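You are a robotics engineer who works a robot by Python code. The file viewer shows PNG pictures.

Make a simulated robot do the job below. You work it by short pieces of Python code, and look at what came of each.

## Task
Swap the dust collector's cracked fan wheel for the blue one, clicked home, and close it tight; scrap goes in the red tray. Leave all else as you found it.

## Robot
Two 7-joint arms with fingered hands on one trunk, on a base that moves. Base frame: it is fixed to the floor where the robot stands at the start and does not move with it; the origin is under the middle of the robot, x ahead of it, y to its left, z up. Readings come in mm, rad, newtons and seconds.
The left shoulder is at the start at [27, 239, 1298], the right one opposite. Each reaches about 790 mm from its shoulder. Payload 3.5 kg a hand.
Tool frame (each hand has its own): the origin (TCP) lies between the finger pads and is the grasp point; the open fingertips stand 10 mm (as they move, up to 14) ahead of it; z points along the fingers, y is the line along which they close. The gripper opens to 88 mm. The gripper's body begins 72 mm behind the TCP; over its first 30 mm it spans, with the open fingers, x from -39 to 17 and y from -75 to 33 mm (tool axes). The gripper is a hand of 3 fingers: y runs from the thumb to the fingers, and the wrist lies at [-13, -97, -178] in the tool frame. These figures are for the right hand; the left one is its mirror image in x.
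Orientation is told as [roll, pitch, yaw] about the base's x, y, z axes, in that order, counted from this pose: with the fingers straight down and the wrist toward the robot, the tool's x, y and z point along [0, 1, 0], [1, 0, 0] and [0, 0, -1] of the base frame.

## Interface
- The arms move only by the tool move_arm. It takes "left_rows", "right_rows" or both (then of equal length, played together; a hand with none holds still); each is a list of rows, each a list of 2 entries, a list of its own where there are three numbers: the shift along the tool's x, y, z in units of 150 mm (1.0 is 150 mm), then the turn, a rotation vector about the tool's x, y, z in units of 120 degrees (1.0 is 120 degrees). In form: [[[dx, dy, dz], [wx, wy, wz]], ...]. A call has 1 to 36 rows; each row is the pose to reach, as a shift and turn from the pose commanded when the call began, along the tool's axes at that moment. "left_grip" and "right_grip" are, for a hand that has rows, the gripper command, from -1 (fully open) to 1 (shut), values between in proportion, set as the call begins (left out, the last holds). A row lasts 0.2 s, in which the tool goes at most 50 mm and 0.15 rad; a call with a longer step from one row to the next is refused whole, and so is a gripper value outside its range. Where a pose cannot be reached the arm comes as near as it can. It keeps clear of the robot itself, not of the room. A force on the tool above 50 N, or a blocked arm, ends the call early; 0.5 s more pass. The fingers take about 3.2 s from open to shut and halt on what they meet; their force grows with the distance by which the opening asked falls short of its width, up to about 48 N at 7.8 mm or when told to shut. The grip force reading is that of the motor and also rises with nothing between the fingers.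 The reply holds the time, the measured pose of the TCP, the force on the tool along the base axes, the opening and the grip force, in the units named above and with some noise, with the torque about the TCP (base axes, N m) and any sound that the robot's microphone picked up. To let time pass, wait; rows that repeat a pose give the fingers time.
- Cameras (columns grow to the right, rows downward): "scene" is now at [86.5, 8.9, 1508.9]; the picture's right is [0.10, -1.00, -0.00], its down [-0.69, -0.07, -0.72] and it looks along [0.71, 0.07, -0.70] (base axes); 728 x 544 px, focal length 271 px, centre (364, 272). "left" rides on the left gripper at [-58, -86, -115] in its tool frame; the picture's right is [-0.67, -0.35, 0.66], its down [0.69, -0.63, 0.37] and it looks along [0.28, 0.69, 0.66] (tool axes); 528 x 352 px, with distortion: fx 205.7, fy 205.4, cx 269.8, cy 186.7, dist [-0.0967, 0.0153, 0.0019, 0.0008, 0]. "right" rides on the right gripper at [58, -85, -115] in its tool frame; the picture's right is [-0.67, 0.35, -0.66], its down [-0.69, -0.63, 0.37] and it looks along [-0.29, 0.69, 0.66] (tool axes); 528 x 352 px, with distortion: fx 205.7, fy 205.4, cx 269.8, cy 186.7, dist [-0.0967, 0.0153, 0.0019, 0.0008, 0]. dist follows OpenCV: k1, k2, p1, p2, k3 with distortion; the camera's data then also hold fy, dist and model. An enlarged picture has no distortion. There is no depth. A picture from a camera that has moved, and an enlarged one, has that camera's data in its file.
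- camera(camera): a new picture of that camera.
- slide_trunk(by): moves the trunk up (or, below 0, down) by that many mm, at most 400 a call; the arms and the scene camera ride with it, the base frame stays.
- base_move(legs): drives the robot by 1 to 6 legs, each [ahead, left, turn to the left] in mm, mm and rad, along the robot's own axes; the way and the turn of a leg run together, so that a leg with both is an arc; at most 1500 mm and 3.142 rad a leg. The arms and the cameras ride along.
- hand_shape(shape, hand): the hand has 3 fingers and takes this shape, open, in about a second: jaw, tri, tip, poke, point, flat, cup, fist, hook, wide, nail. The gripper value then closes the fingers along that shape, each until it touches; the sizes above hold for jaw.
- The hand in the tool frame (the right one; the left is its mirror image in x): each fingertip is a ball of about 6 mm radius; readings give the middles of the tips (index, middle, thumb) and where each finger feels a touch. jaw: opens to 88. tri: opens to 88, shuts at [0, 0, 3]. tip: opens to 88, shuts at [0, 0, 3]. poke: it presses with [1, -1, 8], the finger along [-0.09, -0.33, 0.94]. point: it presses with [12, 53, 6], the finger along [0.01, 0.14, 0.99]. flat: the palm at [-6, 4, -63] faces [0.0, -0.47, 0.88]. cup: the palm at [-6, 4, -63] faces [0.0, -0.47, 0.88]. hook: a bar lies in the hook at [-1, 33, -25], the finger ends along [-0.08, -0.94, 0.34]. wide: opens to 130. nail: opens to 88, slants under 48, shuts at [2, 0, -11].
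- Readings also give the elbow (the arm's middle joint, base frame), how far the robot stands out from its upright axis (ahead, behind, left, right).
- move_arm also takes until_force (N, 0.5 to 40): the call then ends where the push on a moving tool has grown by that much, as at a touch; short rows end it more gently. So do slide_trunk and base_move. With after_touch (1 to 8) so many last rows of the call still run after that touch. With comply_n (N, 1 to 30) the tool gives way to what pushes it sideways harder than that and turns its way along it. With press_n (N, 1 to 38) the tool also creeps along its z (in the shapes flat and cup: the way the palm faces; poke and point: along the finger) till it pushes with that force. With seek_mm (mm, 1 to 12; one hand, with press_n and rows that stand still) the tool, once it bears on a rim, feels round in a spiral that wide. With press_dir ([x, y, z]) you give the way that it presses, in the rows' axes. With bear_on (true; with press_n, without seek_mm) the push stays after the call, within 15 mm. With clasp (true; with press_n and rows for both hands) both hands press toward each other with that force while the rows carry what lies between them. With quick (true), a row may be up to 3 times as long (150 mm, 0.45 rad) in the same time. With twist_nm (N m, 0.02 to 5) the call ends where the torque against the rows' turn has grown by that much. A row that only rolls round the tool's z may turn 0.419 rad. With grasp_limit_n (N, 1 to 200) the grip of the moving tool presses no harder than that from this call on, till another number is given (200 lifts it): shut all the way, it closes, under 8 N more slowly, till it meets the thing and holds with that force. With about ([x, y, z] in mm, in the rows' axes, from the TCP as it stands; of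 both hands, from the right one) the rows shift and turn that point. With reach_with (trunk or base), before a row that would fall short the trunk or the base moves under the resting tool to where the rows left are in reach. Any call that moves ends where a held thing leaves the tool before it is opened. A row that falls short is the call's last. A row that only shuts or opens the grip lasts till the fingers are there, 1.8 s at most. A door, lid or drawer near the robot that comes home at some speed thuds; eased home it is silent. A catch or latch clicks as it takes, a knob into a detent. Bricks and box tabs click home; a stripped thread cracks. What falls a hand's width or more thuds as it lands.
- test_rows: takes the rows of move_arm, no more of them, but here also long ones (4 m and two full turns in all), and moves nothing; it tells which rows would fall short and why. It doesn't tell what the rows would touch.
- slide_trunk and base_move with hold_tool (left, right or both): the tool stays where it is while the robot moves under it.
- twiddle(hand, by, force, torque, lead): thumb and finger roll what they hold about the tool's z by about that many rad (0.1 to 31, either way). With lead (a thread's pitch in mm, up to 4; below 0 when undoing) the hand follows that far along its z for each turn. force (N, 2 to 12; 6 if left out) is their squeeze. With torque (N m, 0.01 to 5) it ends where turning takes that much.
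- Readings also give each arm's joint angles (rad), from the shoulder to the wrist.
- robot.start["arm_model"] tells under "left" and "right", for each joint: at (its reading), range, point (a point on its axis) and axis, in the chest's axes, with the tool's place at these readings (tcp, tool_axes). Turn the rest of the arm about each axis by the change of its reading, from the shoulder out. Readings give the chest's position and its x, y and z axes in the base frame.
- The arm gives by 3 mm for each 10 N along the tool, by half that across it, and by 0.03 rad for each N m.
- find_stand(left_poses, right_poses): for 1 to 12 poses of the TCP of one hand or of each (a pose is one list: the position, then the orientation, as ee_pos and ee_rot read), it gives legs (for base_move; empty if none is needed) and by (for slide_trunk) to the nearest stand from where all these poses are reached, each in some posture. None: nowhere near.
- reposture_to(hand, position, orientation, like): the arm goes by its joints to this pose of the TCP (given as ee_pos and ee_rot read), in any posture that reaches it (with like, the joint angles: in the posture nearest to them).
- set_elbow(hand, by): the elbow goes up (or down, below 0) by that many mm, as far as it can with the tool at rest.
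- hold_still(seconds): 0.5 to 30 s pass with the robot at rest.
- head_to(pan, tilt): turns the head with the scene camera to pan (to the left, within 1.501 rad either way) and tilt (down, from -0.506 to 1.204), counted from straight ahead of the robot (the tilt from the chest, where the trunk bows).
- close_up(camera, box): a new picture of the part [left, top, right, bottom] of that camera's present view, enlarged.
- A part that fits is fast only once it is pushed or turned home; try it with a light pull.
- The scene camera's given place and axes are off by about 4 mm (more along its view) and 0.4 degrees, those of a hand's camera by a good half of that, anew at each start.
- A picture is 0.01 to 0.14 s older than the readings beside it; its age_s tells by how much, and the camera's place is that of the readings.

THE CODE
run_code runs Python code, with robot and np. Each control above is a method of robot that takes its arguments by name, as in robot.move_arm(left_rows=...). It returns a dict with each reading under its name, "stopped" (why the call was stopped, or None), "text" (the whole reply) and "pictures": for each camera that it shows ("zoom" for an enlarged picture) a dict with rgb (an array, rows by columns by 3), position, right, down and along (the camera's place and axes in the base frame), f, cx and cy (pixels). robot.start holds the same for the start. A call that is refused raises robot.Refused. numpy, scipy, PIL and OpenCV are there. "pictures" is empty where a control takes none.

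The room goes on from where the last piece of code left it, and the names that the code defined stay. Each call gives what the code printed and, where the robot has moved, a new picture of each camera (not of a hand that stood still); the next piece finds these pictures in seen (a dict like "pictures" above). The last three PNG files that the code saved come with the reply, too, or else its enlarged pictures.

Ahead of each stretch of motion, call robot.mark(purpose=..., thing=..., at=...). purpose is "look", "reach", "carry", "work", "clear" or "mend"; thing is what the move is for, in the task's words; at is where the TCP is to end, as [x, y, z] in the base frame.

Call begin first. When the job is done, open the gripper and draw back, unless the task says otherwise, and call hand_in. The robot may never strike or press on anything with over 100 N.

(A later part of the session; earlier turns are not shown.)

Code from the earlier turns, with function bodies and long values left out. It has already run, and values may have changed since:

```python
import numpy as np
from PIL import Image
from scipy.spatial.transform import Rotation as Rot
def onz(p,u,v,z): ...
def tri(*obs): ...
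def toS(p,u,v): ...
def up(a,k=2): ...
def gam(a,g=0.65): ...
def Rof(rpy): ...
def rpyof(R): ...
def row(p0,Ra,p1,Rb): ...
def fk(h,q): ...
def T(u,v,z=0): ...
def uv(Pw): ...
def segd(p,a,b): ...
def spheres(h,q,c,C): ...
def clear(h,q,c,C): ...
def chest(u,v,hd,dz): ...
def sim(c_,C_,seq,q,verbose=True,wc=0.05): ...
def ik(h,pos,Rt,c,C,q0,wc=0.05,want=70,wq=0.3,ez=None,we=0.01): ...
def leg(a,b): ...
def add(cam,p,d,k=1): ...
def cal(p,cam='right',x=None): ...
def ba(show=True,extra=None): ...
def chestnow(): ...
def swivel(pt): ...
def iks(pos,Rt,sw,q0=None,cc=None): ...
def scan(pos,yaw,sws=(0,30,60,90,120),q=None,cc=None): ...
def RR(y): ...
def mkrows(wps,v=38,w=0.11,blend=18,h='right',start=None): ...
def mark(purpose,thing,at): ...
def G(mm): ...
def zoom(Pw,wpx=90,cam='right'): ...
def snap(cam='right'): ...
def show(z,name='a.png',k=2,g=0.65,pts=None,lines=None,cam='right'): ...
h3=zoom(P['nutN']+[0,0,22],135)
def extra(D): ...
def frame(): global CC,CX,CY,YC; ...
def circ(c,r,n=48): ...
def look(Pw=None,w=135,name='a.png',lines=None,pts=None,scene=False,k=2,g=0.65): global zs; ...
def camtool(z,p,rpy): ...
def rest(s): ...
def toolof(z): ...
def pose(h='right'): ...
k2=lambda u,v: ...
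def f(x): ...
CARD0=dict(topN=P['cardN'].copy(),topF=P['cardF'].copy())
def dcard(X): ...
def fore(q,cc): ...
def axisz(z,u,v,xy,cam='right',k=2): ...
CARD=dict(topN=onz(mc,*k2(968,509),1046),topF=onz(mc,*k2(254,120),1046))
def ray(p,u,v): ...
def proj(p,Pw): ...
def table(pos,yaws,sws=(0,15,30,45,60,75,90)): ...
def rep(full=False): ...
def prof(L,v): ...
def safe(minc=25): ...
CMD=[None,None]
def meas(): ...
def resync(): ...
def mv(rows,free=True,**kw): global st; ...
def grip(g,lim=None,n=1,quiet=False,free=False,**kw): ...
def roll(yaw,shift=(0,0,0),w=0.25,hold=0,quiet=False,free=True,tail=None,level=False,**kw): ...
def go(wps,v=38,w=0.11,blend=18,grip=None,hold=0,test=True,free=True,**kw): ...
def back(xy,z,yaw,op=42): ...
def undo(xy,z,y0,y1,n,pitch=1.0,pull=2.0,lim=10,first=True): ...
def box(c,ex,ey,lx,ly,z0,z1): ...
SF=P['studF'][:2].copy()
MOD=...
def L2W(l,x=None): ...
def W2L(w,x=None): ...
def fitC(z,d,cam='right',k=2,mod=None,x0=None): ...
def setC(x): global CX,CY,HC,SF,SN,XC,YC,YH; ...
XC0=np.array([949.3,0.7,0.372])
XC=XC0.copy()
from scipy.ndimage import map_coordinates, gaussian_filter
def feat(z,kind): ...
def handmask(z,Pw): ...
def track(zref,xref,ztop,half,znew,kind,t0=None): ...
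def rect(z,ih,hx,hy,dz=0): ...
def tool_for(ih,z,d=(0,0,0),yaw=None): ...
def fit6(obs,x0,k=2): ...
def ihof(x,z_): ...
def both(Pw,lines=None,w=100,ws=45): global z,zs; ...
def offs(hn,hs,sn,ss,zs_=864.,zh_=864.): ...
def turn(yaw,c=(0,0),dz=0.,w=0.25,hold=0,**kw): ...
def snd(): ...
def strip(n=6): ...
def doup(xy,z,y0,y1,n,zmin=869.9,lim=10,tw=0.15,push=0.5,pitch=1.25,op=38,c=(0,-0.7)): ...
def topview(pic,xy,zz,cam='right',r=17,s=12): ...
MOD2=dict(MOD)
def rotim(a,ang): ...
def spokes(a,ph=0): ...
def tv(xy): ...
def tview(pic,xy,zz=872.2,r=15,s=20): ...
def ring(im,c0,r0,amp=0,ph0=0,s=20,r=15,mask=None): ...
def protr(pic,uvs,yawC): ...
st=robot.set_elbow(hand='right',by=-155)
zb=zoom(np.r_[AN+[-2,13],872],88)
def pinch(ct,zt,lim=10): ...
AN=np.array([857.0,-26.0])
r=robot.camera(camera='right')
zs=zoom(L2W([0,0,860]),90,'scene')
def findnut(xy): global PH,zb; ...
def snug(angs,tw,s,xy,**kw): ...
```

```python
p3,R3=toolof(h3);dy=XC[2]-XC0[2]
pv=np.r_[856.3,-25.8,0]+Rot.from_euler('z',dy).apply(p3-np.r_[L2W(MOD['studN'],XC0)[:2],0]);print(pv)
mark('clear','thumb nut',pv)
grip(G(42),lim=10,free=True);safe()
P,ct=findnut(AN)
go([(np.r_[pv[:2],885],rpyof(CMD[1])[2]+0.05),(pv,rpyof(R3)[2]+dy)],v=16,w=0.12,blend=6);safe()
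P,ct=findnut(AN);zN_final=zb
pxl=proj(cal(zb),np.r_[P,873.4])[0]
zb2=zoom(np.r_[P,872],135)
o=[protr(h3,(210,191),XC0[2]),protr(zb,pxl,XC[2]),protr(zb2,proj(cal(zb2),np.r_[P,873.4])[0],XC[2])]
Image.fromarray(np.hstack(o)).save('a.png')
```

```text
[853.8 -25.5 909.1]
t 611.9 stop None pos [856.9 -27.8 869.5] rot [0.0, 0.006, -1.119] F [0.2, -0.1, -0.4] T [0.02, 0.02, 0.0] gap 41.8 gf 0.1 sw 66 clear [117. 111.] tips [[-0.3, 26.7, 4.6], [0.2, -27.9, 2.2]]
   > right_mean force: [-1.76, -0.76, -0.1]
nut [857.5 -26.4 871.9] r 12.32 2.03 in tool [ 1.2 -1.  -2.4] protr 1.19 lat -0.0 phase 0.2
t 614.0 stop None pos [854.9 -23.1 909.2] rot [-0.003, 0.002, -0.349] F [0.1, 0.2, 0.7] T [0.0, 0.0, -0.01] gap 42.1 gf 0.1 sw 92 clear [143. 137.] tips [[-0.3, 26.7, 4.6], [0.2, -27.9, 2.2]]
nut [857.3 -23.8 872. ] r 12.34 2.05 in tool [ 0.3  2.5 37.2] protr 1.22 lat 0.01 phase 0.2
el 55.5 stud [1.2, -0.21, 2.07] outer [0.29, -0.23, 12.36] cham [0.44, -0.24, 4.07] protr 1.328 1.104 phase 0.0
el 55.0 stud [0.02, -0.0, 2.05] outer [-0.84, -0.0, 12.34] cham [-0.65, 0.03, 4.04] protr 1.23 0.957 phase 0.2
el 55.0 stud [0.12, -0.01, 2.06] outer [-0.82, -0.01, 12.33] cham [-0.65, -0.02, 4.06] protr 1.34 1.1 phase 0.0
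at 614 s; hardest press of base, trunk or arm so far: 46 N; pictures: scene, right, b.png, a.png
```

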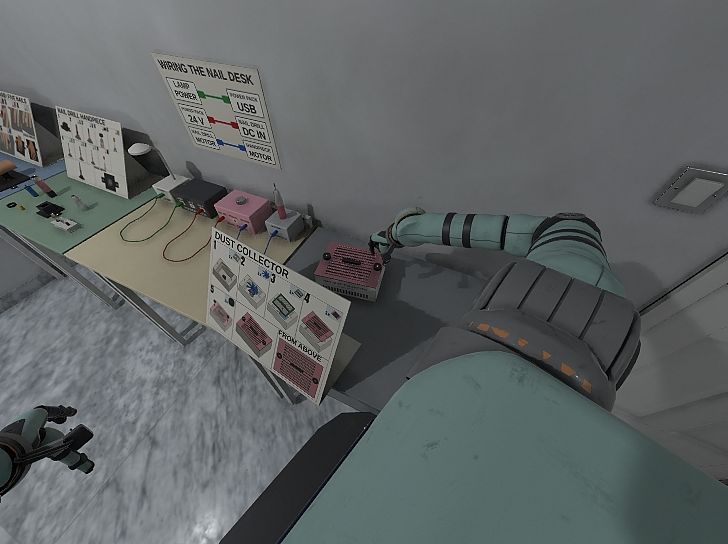

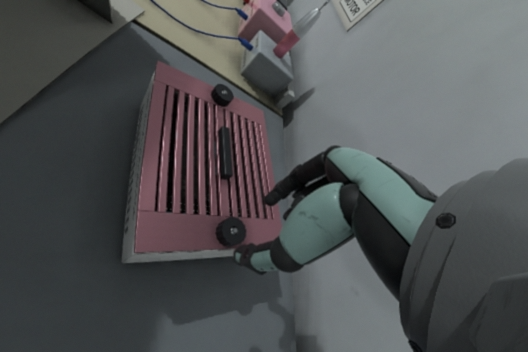

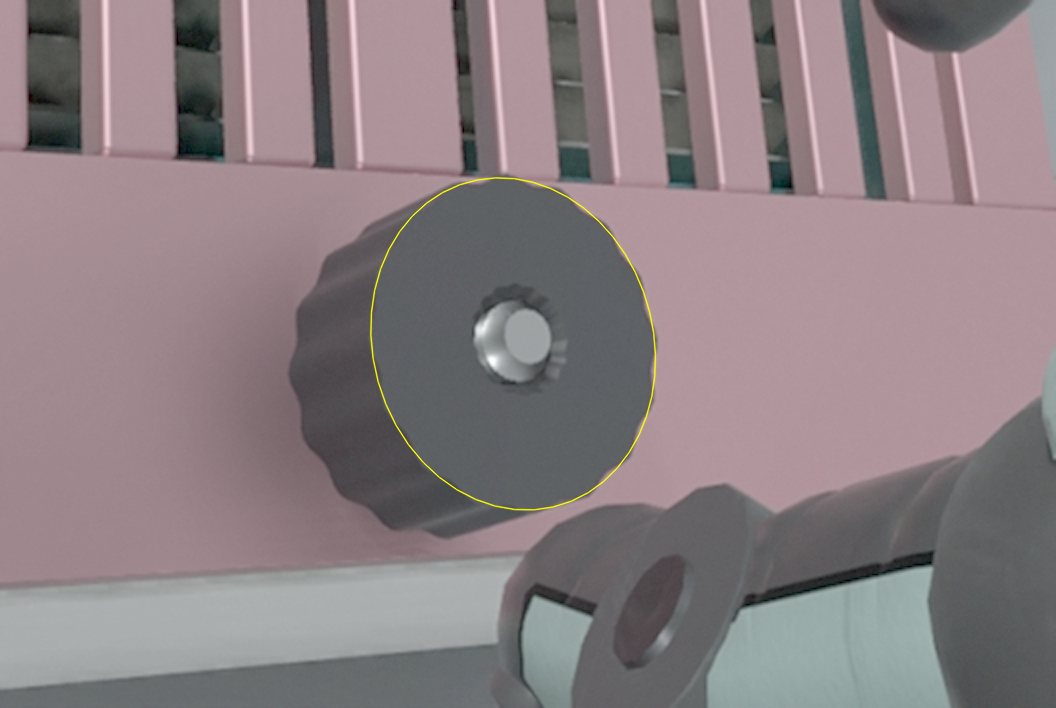

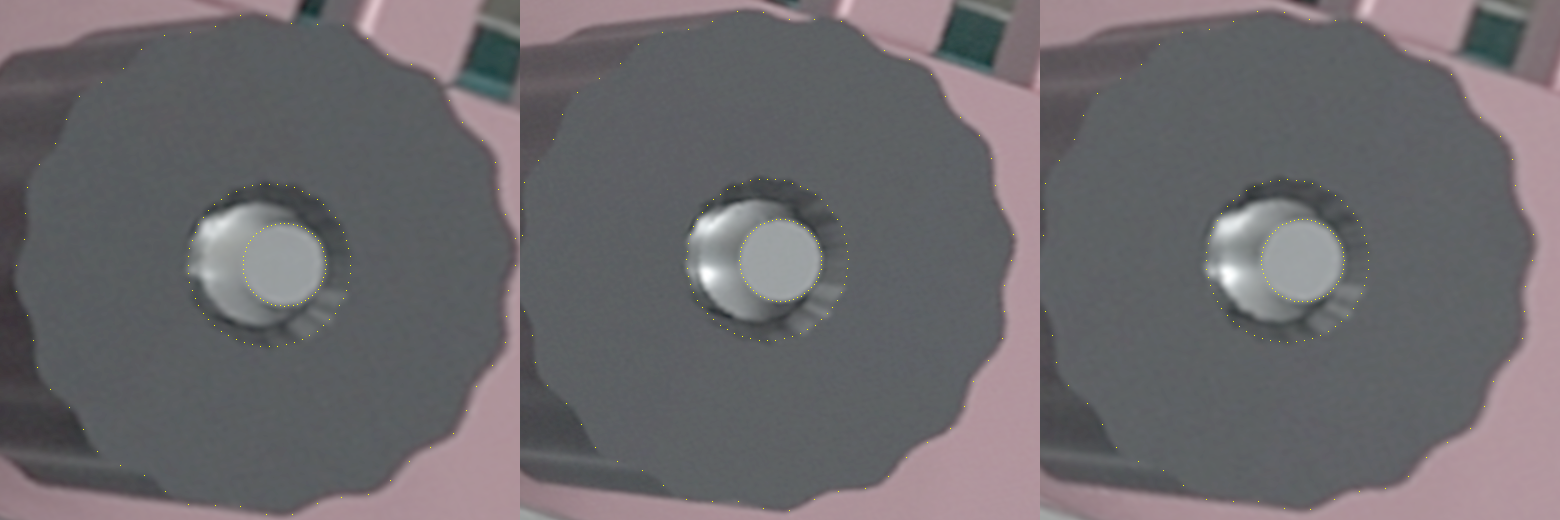

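```python
AF=SF+[0.3,0.3];y_=-0.55;e2=0.9*np.array([np.cos(y_),np.sin(y_)])
mark('reach','thumb nut',np.r_[AF,869.5])
go([(np.r_[AF+e2-[25,8],905],y_),(np.r_[AF+e2,892],y_)],v=34,blend=8);safe()
P,ct=findnut(AF)
tgt=CMD[0]+0.8*(CMD[1]@np.array([ct[0],ct[1]+0.9,0]));tgt[2]=871
go([(tgt,y_)],v=12,until_force=3);safe();rep(True)
P,ct=findnut(AF)
```

```text
t 616.0 stop None pos [1014.4   27.9  892.1] rot [-0.002, -0.003, -0.548] F [0.6, -0.1, 0.0] T [0.02, 0.05, 0.02] gap 42.1 gf 0.1 sw 64 clear [ 90. 154.] tips [[-0.3, 26.7, 4.6], [0.2, -27.9, 2.2]]
nut [1013.9   27.8  872. ] r 12.34 2.05 in tool [-0.3 -0.4 20.1] protr 1.19 lat -0.01 phase 3.1
t 617.3 stop None pos [1014.3   27.6  871.3] rot [-0.002, -0.003, -0.548] F [0.3, 0.0, 0.1] T [-0.02, 0.03, 0.0] gap 42.1 gf 0.0 sw 63 clear [ 99. 153.] tips [[-0.3, 26.7, 4.6], [0.2, -27.9, 2.2]]
t 617.3 stop None pos [1014.3   27.6  871.3] rot [-0.002, -0.003, -0.548] F [0.3, 0.0, 0.1] T [-0.02, 0.03, 0.0] gap 42.1 gf 0.0 sw 63 clear [ 99. 153.] tips [[-0.3, 26.7, 4.6], [0.2, -27.9, 2.2]]
   q [0.45, 0.81, -0.46, 1.25, 0.76, -1.07, 1.08] elbow [ 279.4  220.2 1111.5] uv [639.  327.5 871.3] chest z 1291.5
nut [1013.4   27.7  871.5] r 12.28 2.02 in tool [-0.4 -0.8 -0.2] protr 1.19 lat 0.0 phase 3.0
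at 617 s; hardest press of base, trunk or arm so far: 46 N; pictures: scene, right, b.png
```

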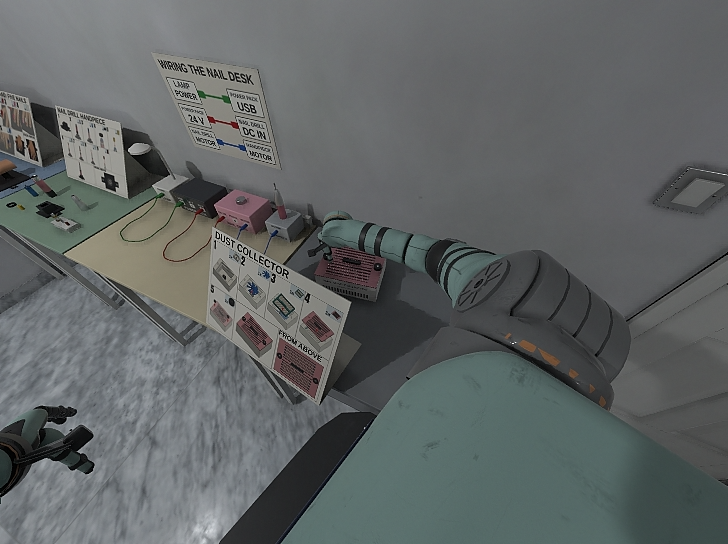

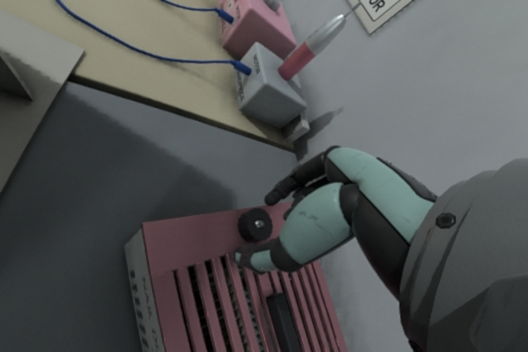

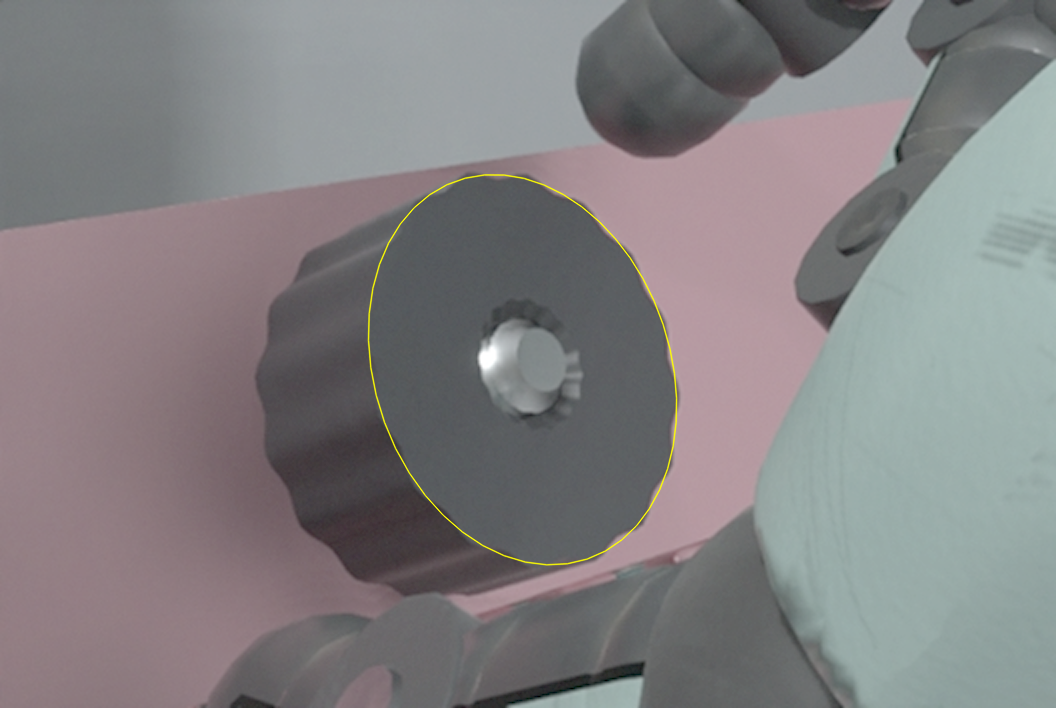

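```python
mark('work','thumb nut',np.r_[AF,869.3])
pinch(ct,869.0,lim=15)
try: findnut(AF)
except AssertionError: pass
snug([0.02,0.05,0.09,0.13,0.17,0.21,0.23],0.16,(0,0,0),AF)
```

```text
t 619.0 stop None pos [1014.5   26.4  870.8] rot [-0.002, -0.004, -0.551] F [0.4, -1.9, -0.3] T [-0.02, 0.01, -0.04] gap 17.8 gf 14.9 sw 63 clear [101. 152.] tips [[3.8, 13.3, 4.0], [1.5, -16.9, 1.9]]
   > right_mean force: [0.5, -1.51, 0.33]
   > right_touch: [[2.7, 10.7, 3.9], -, [0.5, -13.8, 2.0]]
nut [1014.1   28.   872.8] r 12.42 2.05 in tool [ 1.2 -1.2 -2. ] protr 1.3 lat -0.02 phase 3.4
t 621.9 stop None pos [1015.4   26.7  869.8] rot [0.003, 0.001, -0.779] F [1.1, 0.5, 0.6] T [-0.01, -0.01, 0.12] gap 17.2 gf 15.0 sw 57 clear [ 89. 145.] tips [[-0.1, 12.7, 3.0], [-0.9, -16.8, 2.3]]
   q [0.46, 0.73, -0.41, 1.24, 0.65, -1.25, 1.35] elbow [ 290.6  205.7 1099.8] uv [639.9 328.5 869.8] chest z 1291.5
   > right_touch: [[-0.1, 10.0, 3.3], -, [-0.8, -14.0, 1.9]]
[] F tool [ 1.1  0.4 -0.6]
nut [1013.8   27.4  872. ] r 12.34 2.03 in tool [-0.6 -1.6 -2.2] protr 1.32 lat -0.01 phase 2.6
at 622 s; hardest press of base, trunk or arm so far: 46 N; pictures: scene, right, b.png
```

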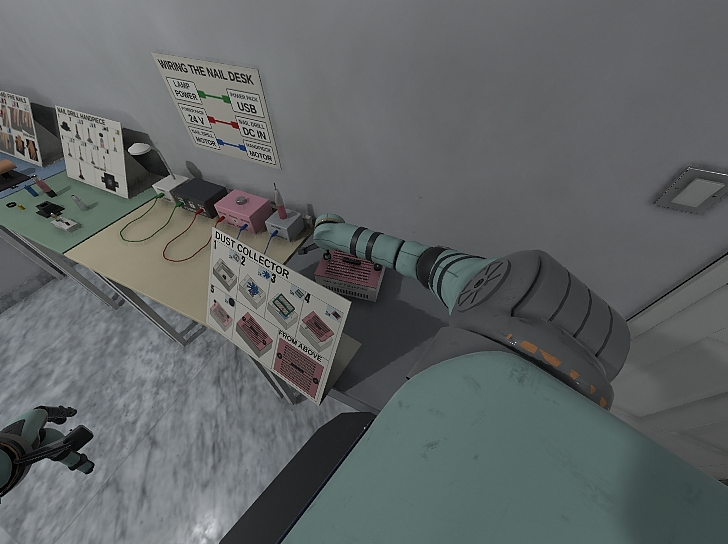

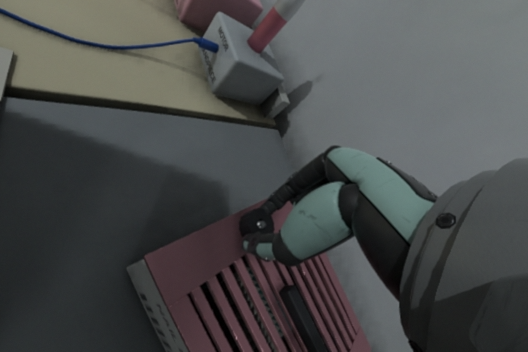

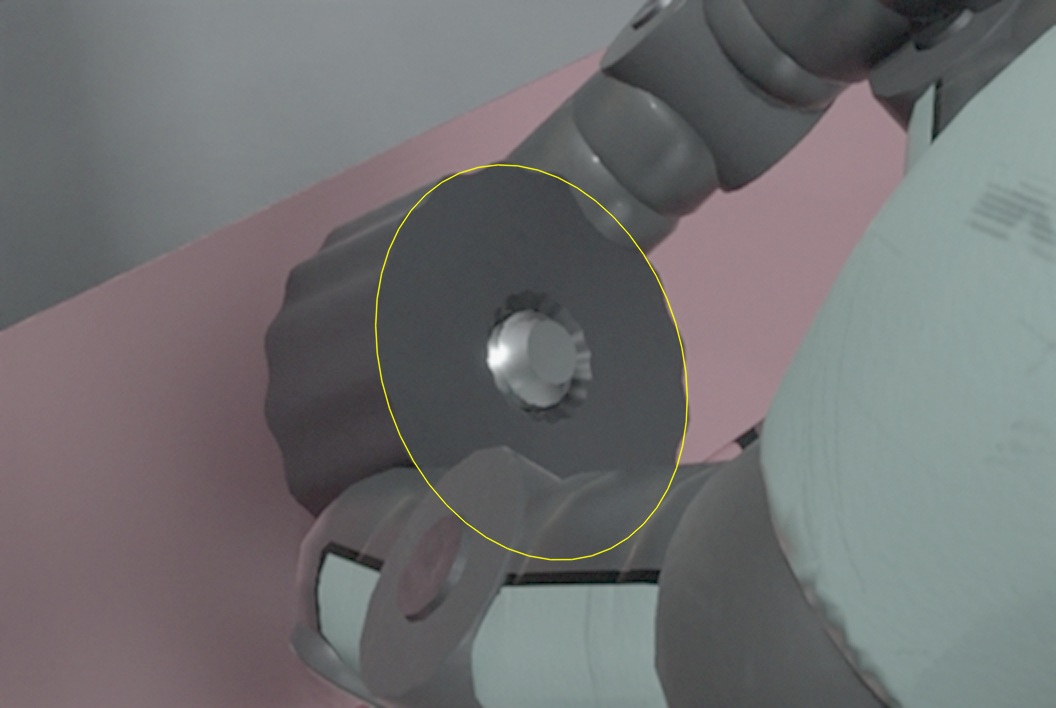

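```python
snug([0.0,0.02,0.05,0.09,0.13,0.16,0.18],0.12,(0,-0.4,0.5),AF,grasp_limit_n=17)
```

```text
t 624.0 stop None pos [1015.3   27.   869.5] rot [0.003, -0.001, -0.959] F [0.5, -1.2, 2.2] T [-0.02, -0.05, 0.22] gap 16.0 gf 17.5 sw 54 clear [ 76. 141.] tips [[1.4, 14.5, 4.7], [-0.5, -16.8, 1.9]]
   q [0.48, 0.68, -0.39, 1.21, 0.6, -1.39, 1.56] elbow [ 306.5  197.2 1091.6] uv [639.8 328.2 869.5] chest z 1291.4
   > right_touch: [[1.6, 11.5, 3.9], -, [1.3, -12.7, 2.6]]
[] F tool [-0.3  1.3 -2.2]
nut [1014.6   28.3  872.4] r 12.38 2.04 in tool [ 0.2 -1.5 -2.9] protr 1.33 lat 0.04 phase 16.6
at 624 s; hardest press of base, trunk or arm so far: 46 N; pictures: scene, right, b.png
```

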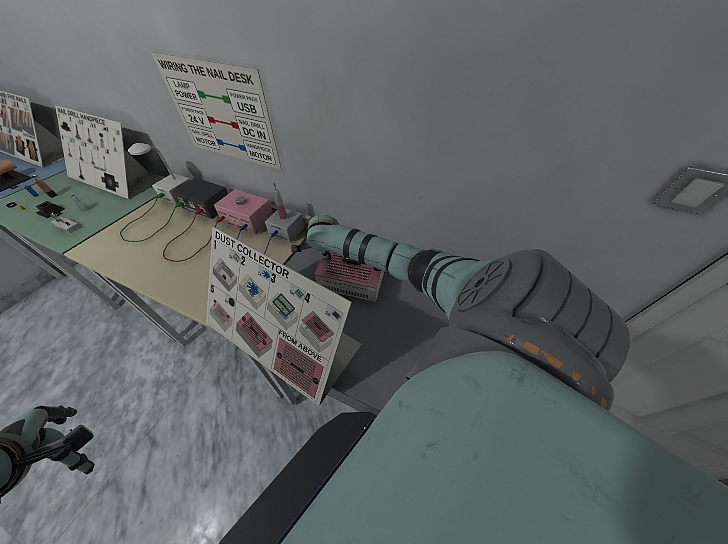

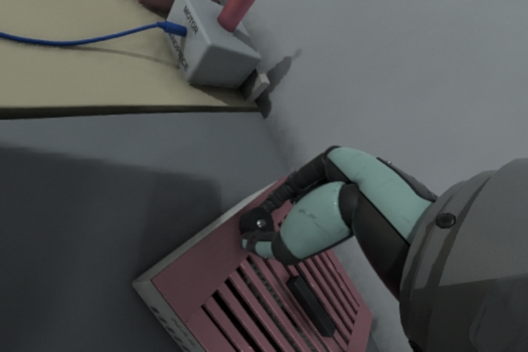

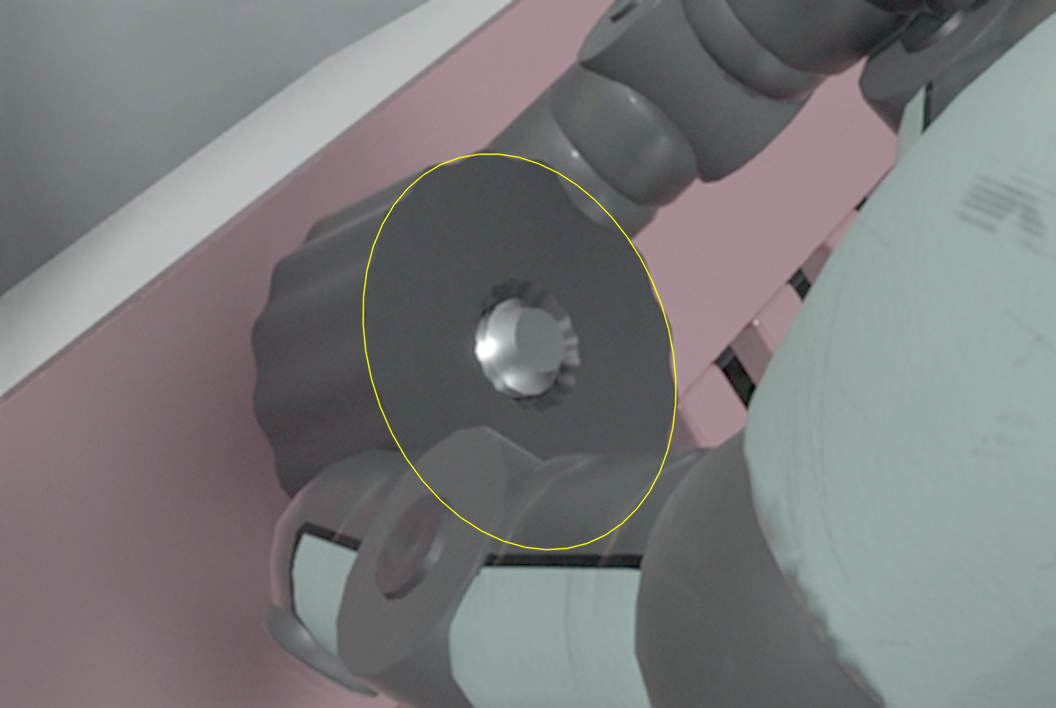

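```python
def tighten(xy,n,goal=0.29,ymin=-1.62,ct=(0,-1,0)):
    for i in range(n):
        ph0=PH;y0=st['right_ee_rot'][2]
        if y0-0.2<ymin: print('yaw');break
        r=snug([0.02,0.06,0.11,0.16,0.19,0.2],0.12,(0.4*ct[0],0,0),xy)
        if r is None or st['stopped']: break
        ct=r[1];d=(ph0-PH+3)%22.5-3;print('  followed',round(d,1),'of',round(np.degrees(y0-st['right_ee_rot'][2]),1));safe()
        if d<4 or st['right_wrist_torque'][2]>=goal or abs(ct[0])>3 or np.hypot(*st['right_contact_force'][:2])>5 or st['right_fingertips'][2][2]<0.8 or snd(): break
tighten(AF,3)
```

```text
t 626.7 stop stopped in row 6 (right hand): the held thing left the tool; the commanded pose is now the measured one pos [1015.7   28.1  869. ] rot [-0.002, -0.001, -1.165] F [1.3, -1.1, -0.1] T [0.02, -0.02, -0.03] gap 2.9 gf 16.7 sw 48 clear [ 64. 138.] tips [[2.8, 2.7, 2.0], [9.9, 4.5, -1.3]]
   q [0.52, 0.6, -0.34, 1.15, 0.55, -1.55, 1.76] elbow [ 320.9  179.5 1086.8] uv [640.4 327.3 869. ] chest z 1291.5
   > stopped in row 6 (right hand): the held thing left the tool; the commanded pose is now the measured one
[] F tool [0.8 1.5 0.1]
nut [1010.8   30.4  871.8] r 12.32 1.86 in tool [-3.6 -4.1 -2.8] protr 0.46 lat -0.79 phase 17.4
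fit?
at 627 s; hardest press of base, trunk or arm so far: 46 N; pictures: scene, right, b.png
```

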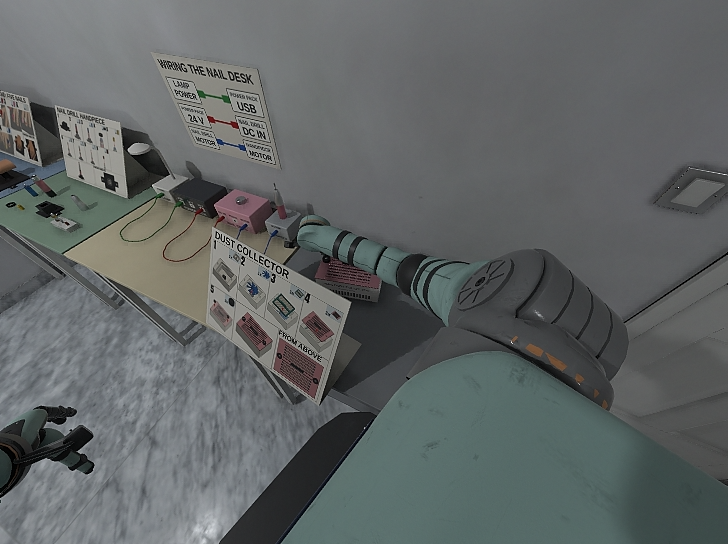

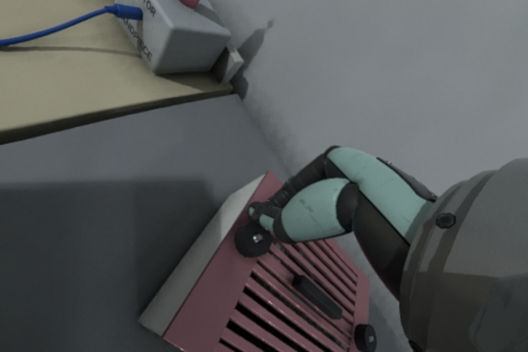

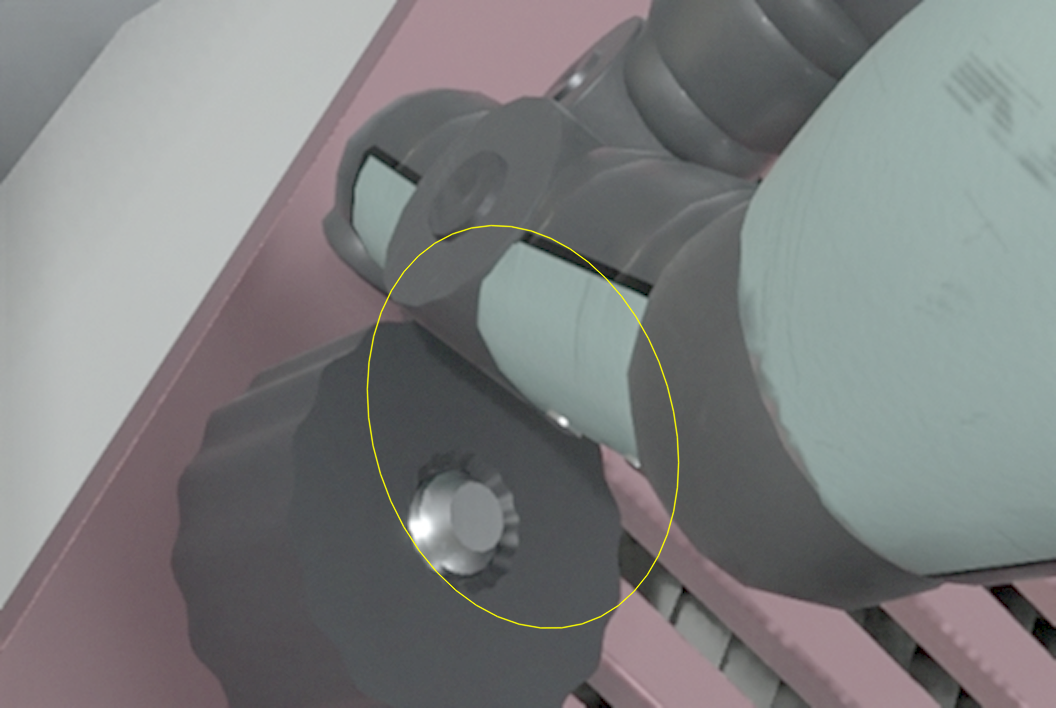

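```python
mark('clear','thumb nut',CMD[0]+[0,0,30])
go([(CMD[0]+[0.7,-0.7,3],None),(CMD[0]+[1,-1,30],None)],v=12,blend=2);print(st['stopped'])
z=look(L2W([30,0,860]),330,g=0.55,scene=True)
try: P,ct=findnut(AF+[-8,9])
except AssertionError: print('fit')
```

```text
t 628.2 stop None pos [1017.    27.   899.2] rot [-0.001, -0.002, -1.165] F [0.2, -0.8, 0.4] T [-0.01, -0.01, -0.01] gap 5.5 gf 11.5 sw 46 clear [ 70. 136.] tips [[1.0, 6.6, 2.5], [2.8, -5.1, -0.3]]
None
nut [1008.5   38.7  872.2] r 12.36 2.04 in tool [ -3.2 -14.2  26.9] protr 1.15 lat 0.03 phase 20.6
at 628 s; hardest press of base, trunk or arm so far: 46 N; pictures: scene, right, a.png, s.png, b.png
```

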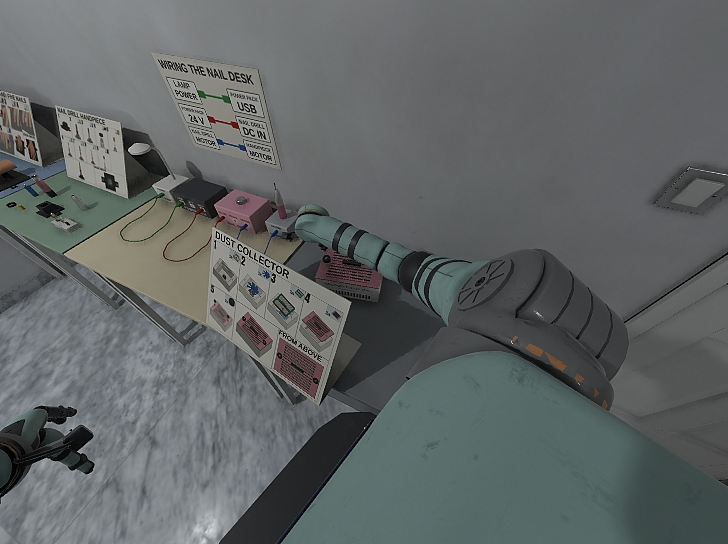

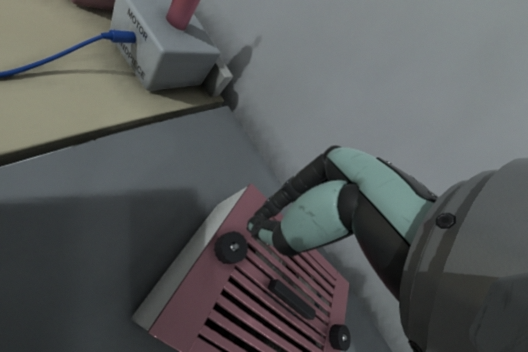

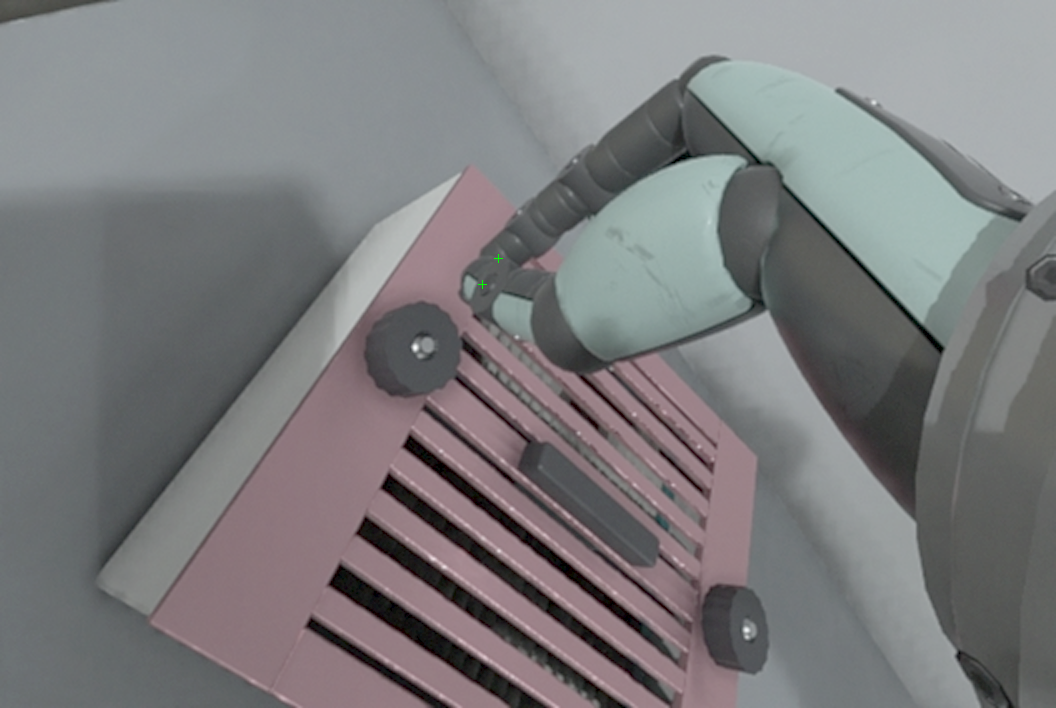

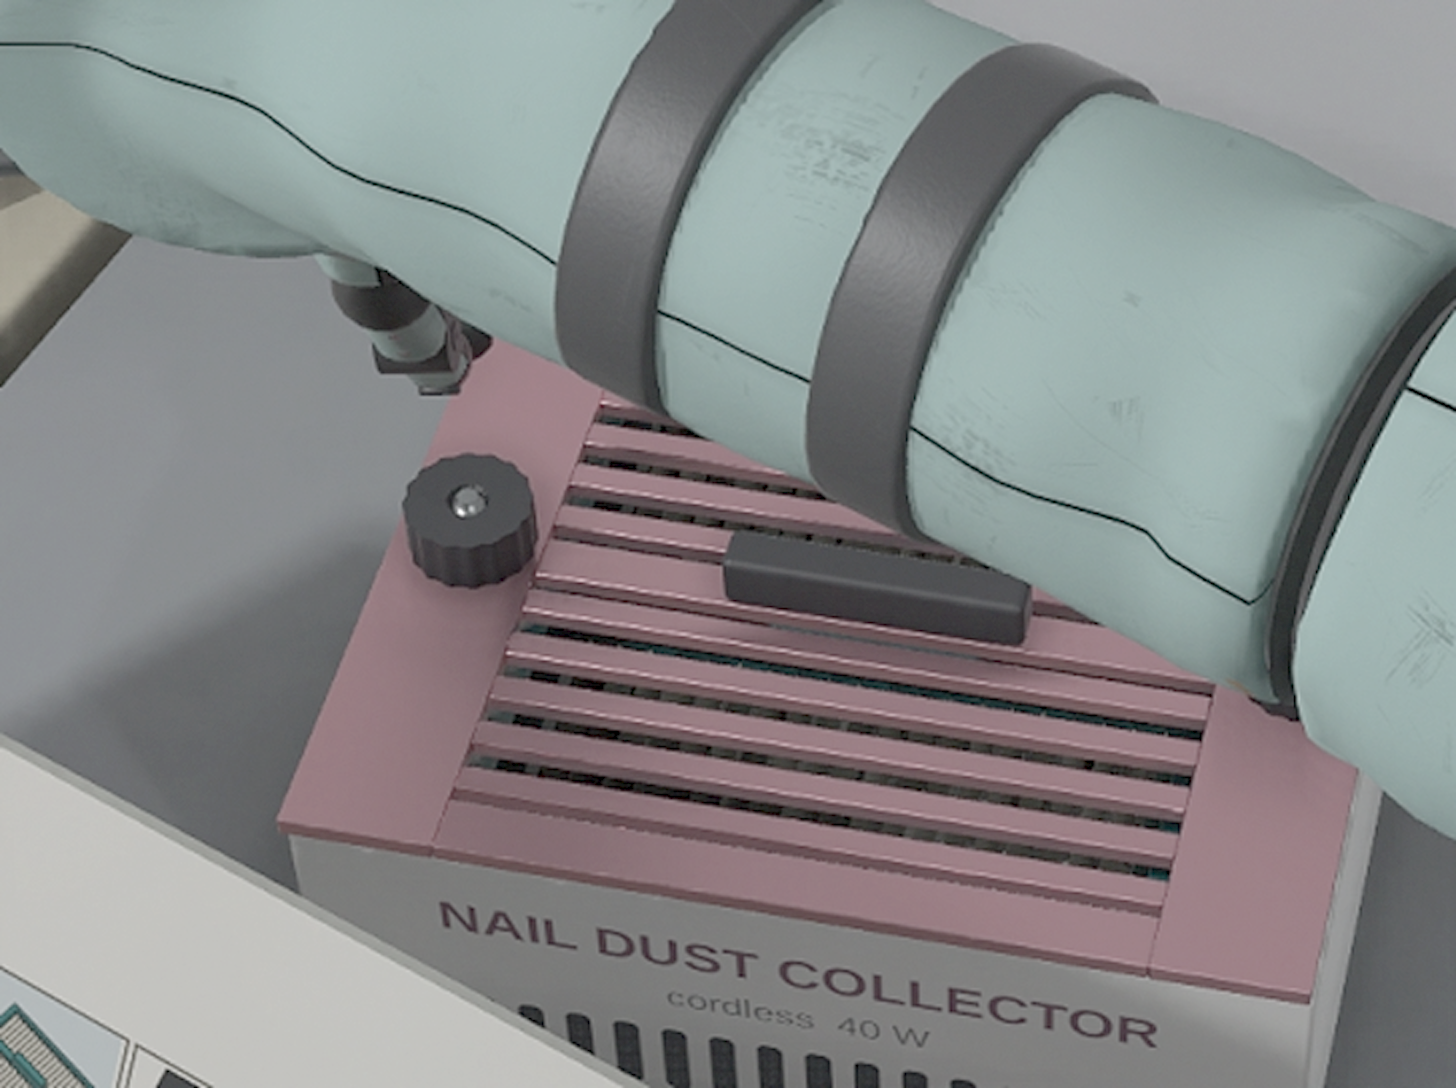

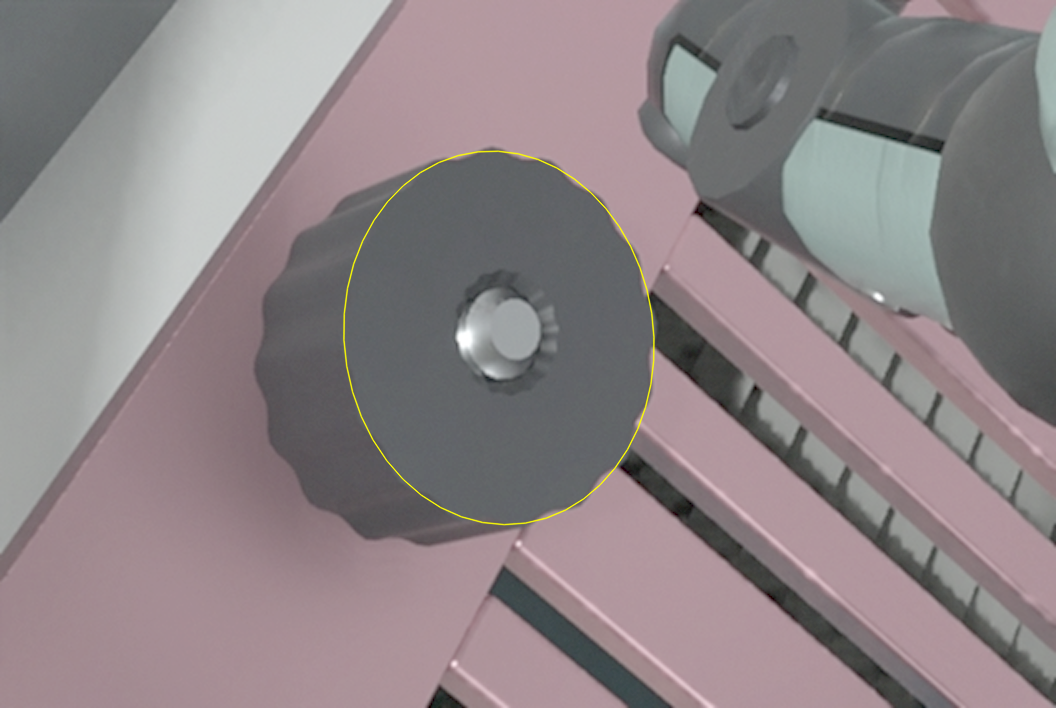

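```python
MOD3=dict(MOD2);MOD3.update({k:(MOD[k][0]+0.8,MOD[k][1]+0.3,859.8) for k in ('cFL','cNL','cFR','cNR')})
XCp=XC.copy()
xs=fitC(zs,{'studF':(469,496),'cFL':(277,822),'cNL':(1310,993)},cam='scene',mod=MOD3)
xh=fitC(z,{'cFL':(151,623),'cFR':(471,166),'cNR':(757,458),'studF':(429,345)},mod=MOD3)
setC(xs);print('phase now',20.6-np.degrees(XC[2]-XCp[2]),20.6-np.degrees(xh[2]-XCp[2]),'from original',XC-XC0,(XC-XC0)[2])
print('housing corners uv',[uv(L2W(MOD[k])) for k in ('hFL','hNL','hNR','hFR')])
print('orig corners uv',[uv(L2W(MOD[k],XC0)) for k in ('hFL','hNL','hNR','hFR')])
print({k:uv(v) for k,v in CARD.items()});print({k:uv(v) for k,v in CARD0.items()})
snap('scene');zs=zoom((CARD['topN']+CARD['topF'])/2+[0,0,-130],280,'scene');show(zs,'s.png',cam='scene',pts=list(CARD.values())+list(CARD0.values()))
```

```text
scene [930.9   6.8] 0.3887 [-1.4  1.7  0.4 -2.3  0.9  0.5]
right [931.4   7.7] 0.3874 [ 0.2 -0.4  0.5 -2.4  1.9  0.1 -1.2  2. ]
phase now 17.007877402011964 17.08052549686782 from original [-18.4   6.1   0. ] 0.01667508773745663
housing corners uv [array([632.1, 240.4, 856.8]), array([441.8, 283.5, 856.8]), array([474.5, 428. , 856.8]), array([664.9, 384.9, 856.8])]
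orig corners uv [array([650.8, 250.8, 856.8]), array([459.7, 290.7, 856.8]), array([490. , 435.8, 856.8]), array([681.1, 395.8, 856.8])]
{'topN': array([ 435. ,   95.1, 1046. ]), 'topF': array([ 849.7,  153.8, 1046. ])}
{'topN': array([ 330.7,  181.9, 1045. ]), 'topF': array([ 748.2,  181.6, 1046.7])}
at 628 s; hardest press of base, trunk or arm so far: 46 N; pictures: s.png
```

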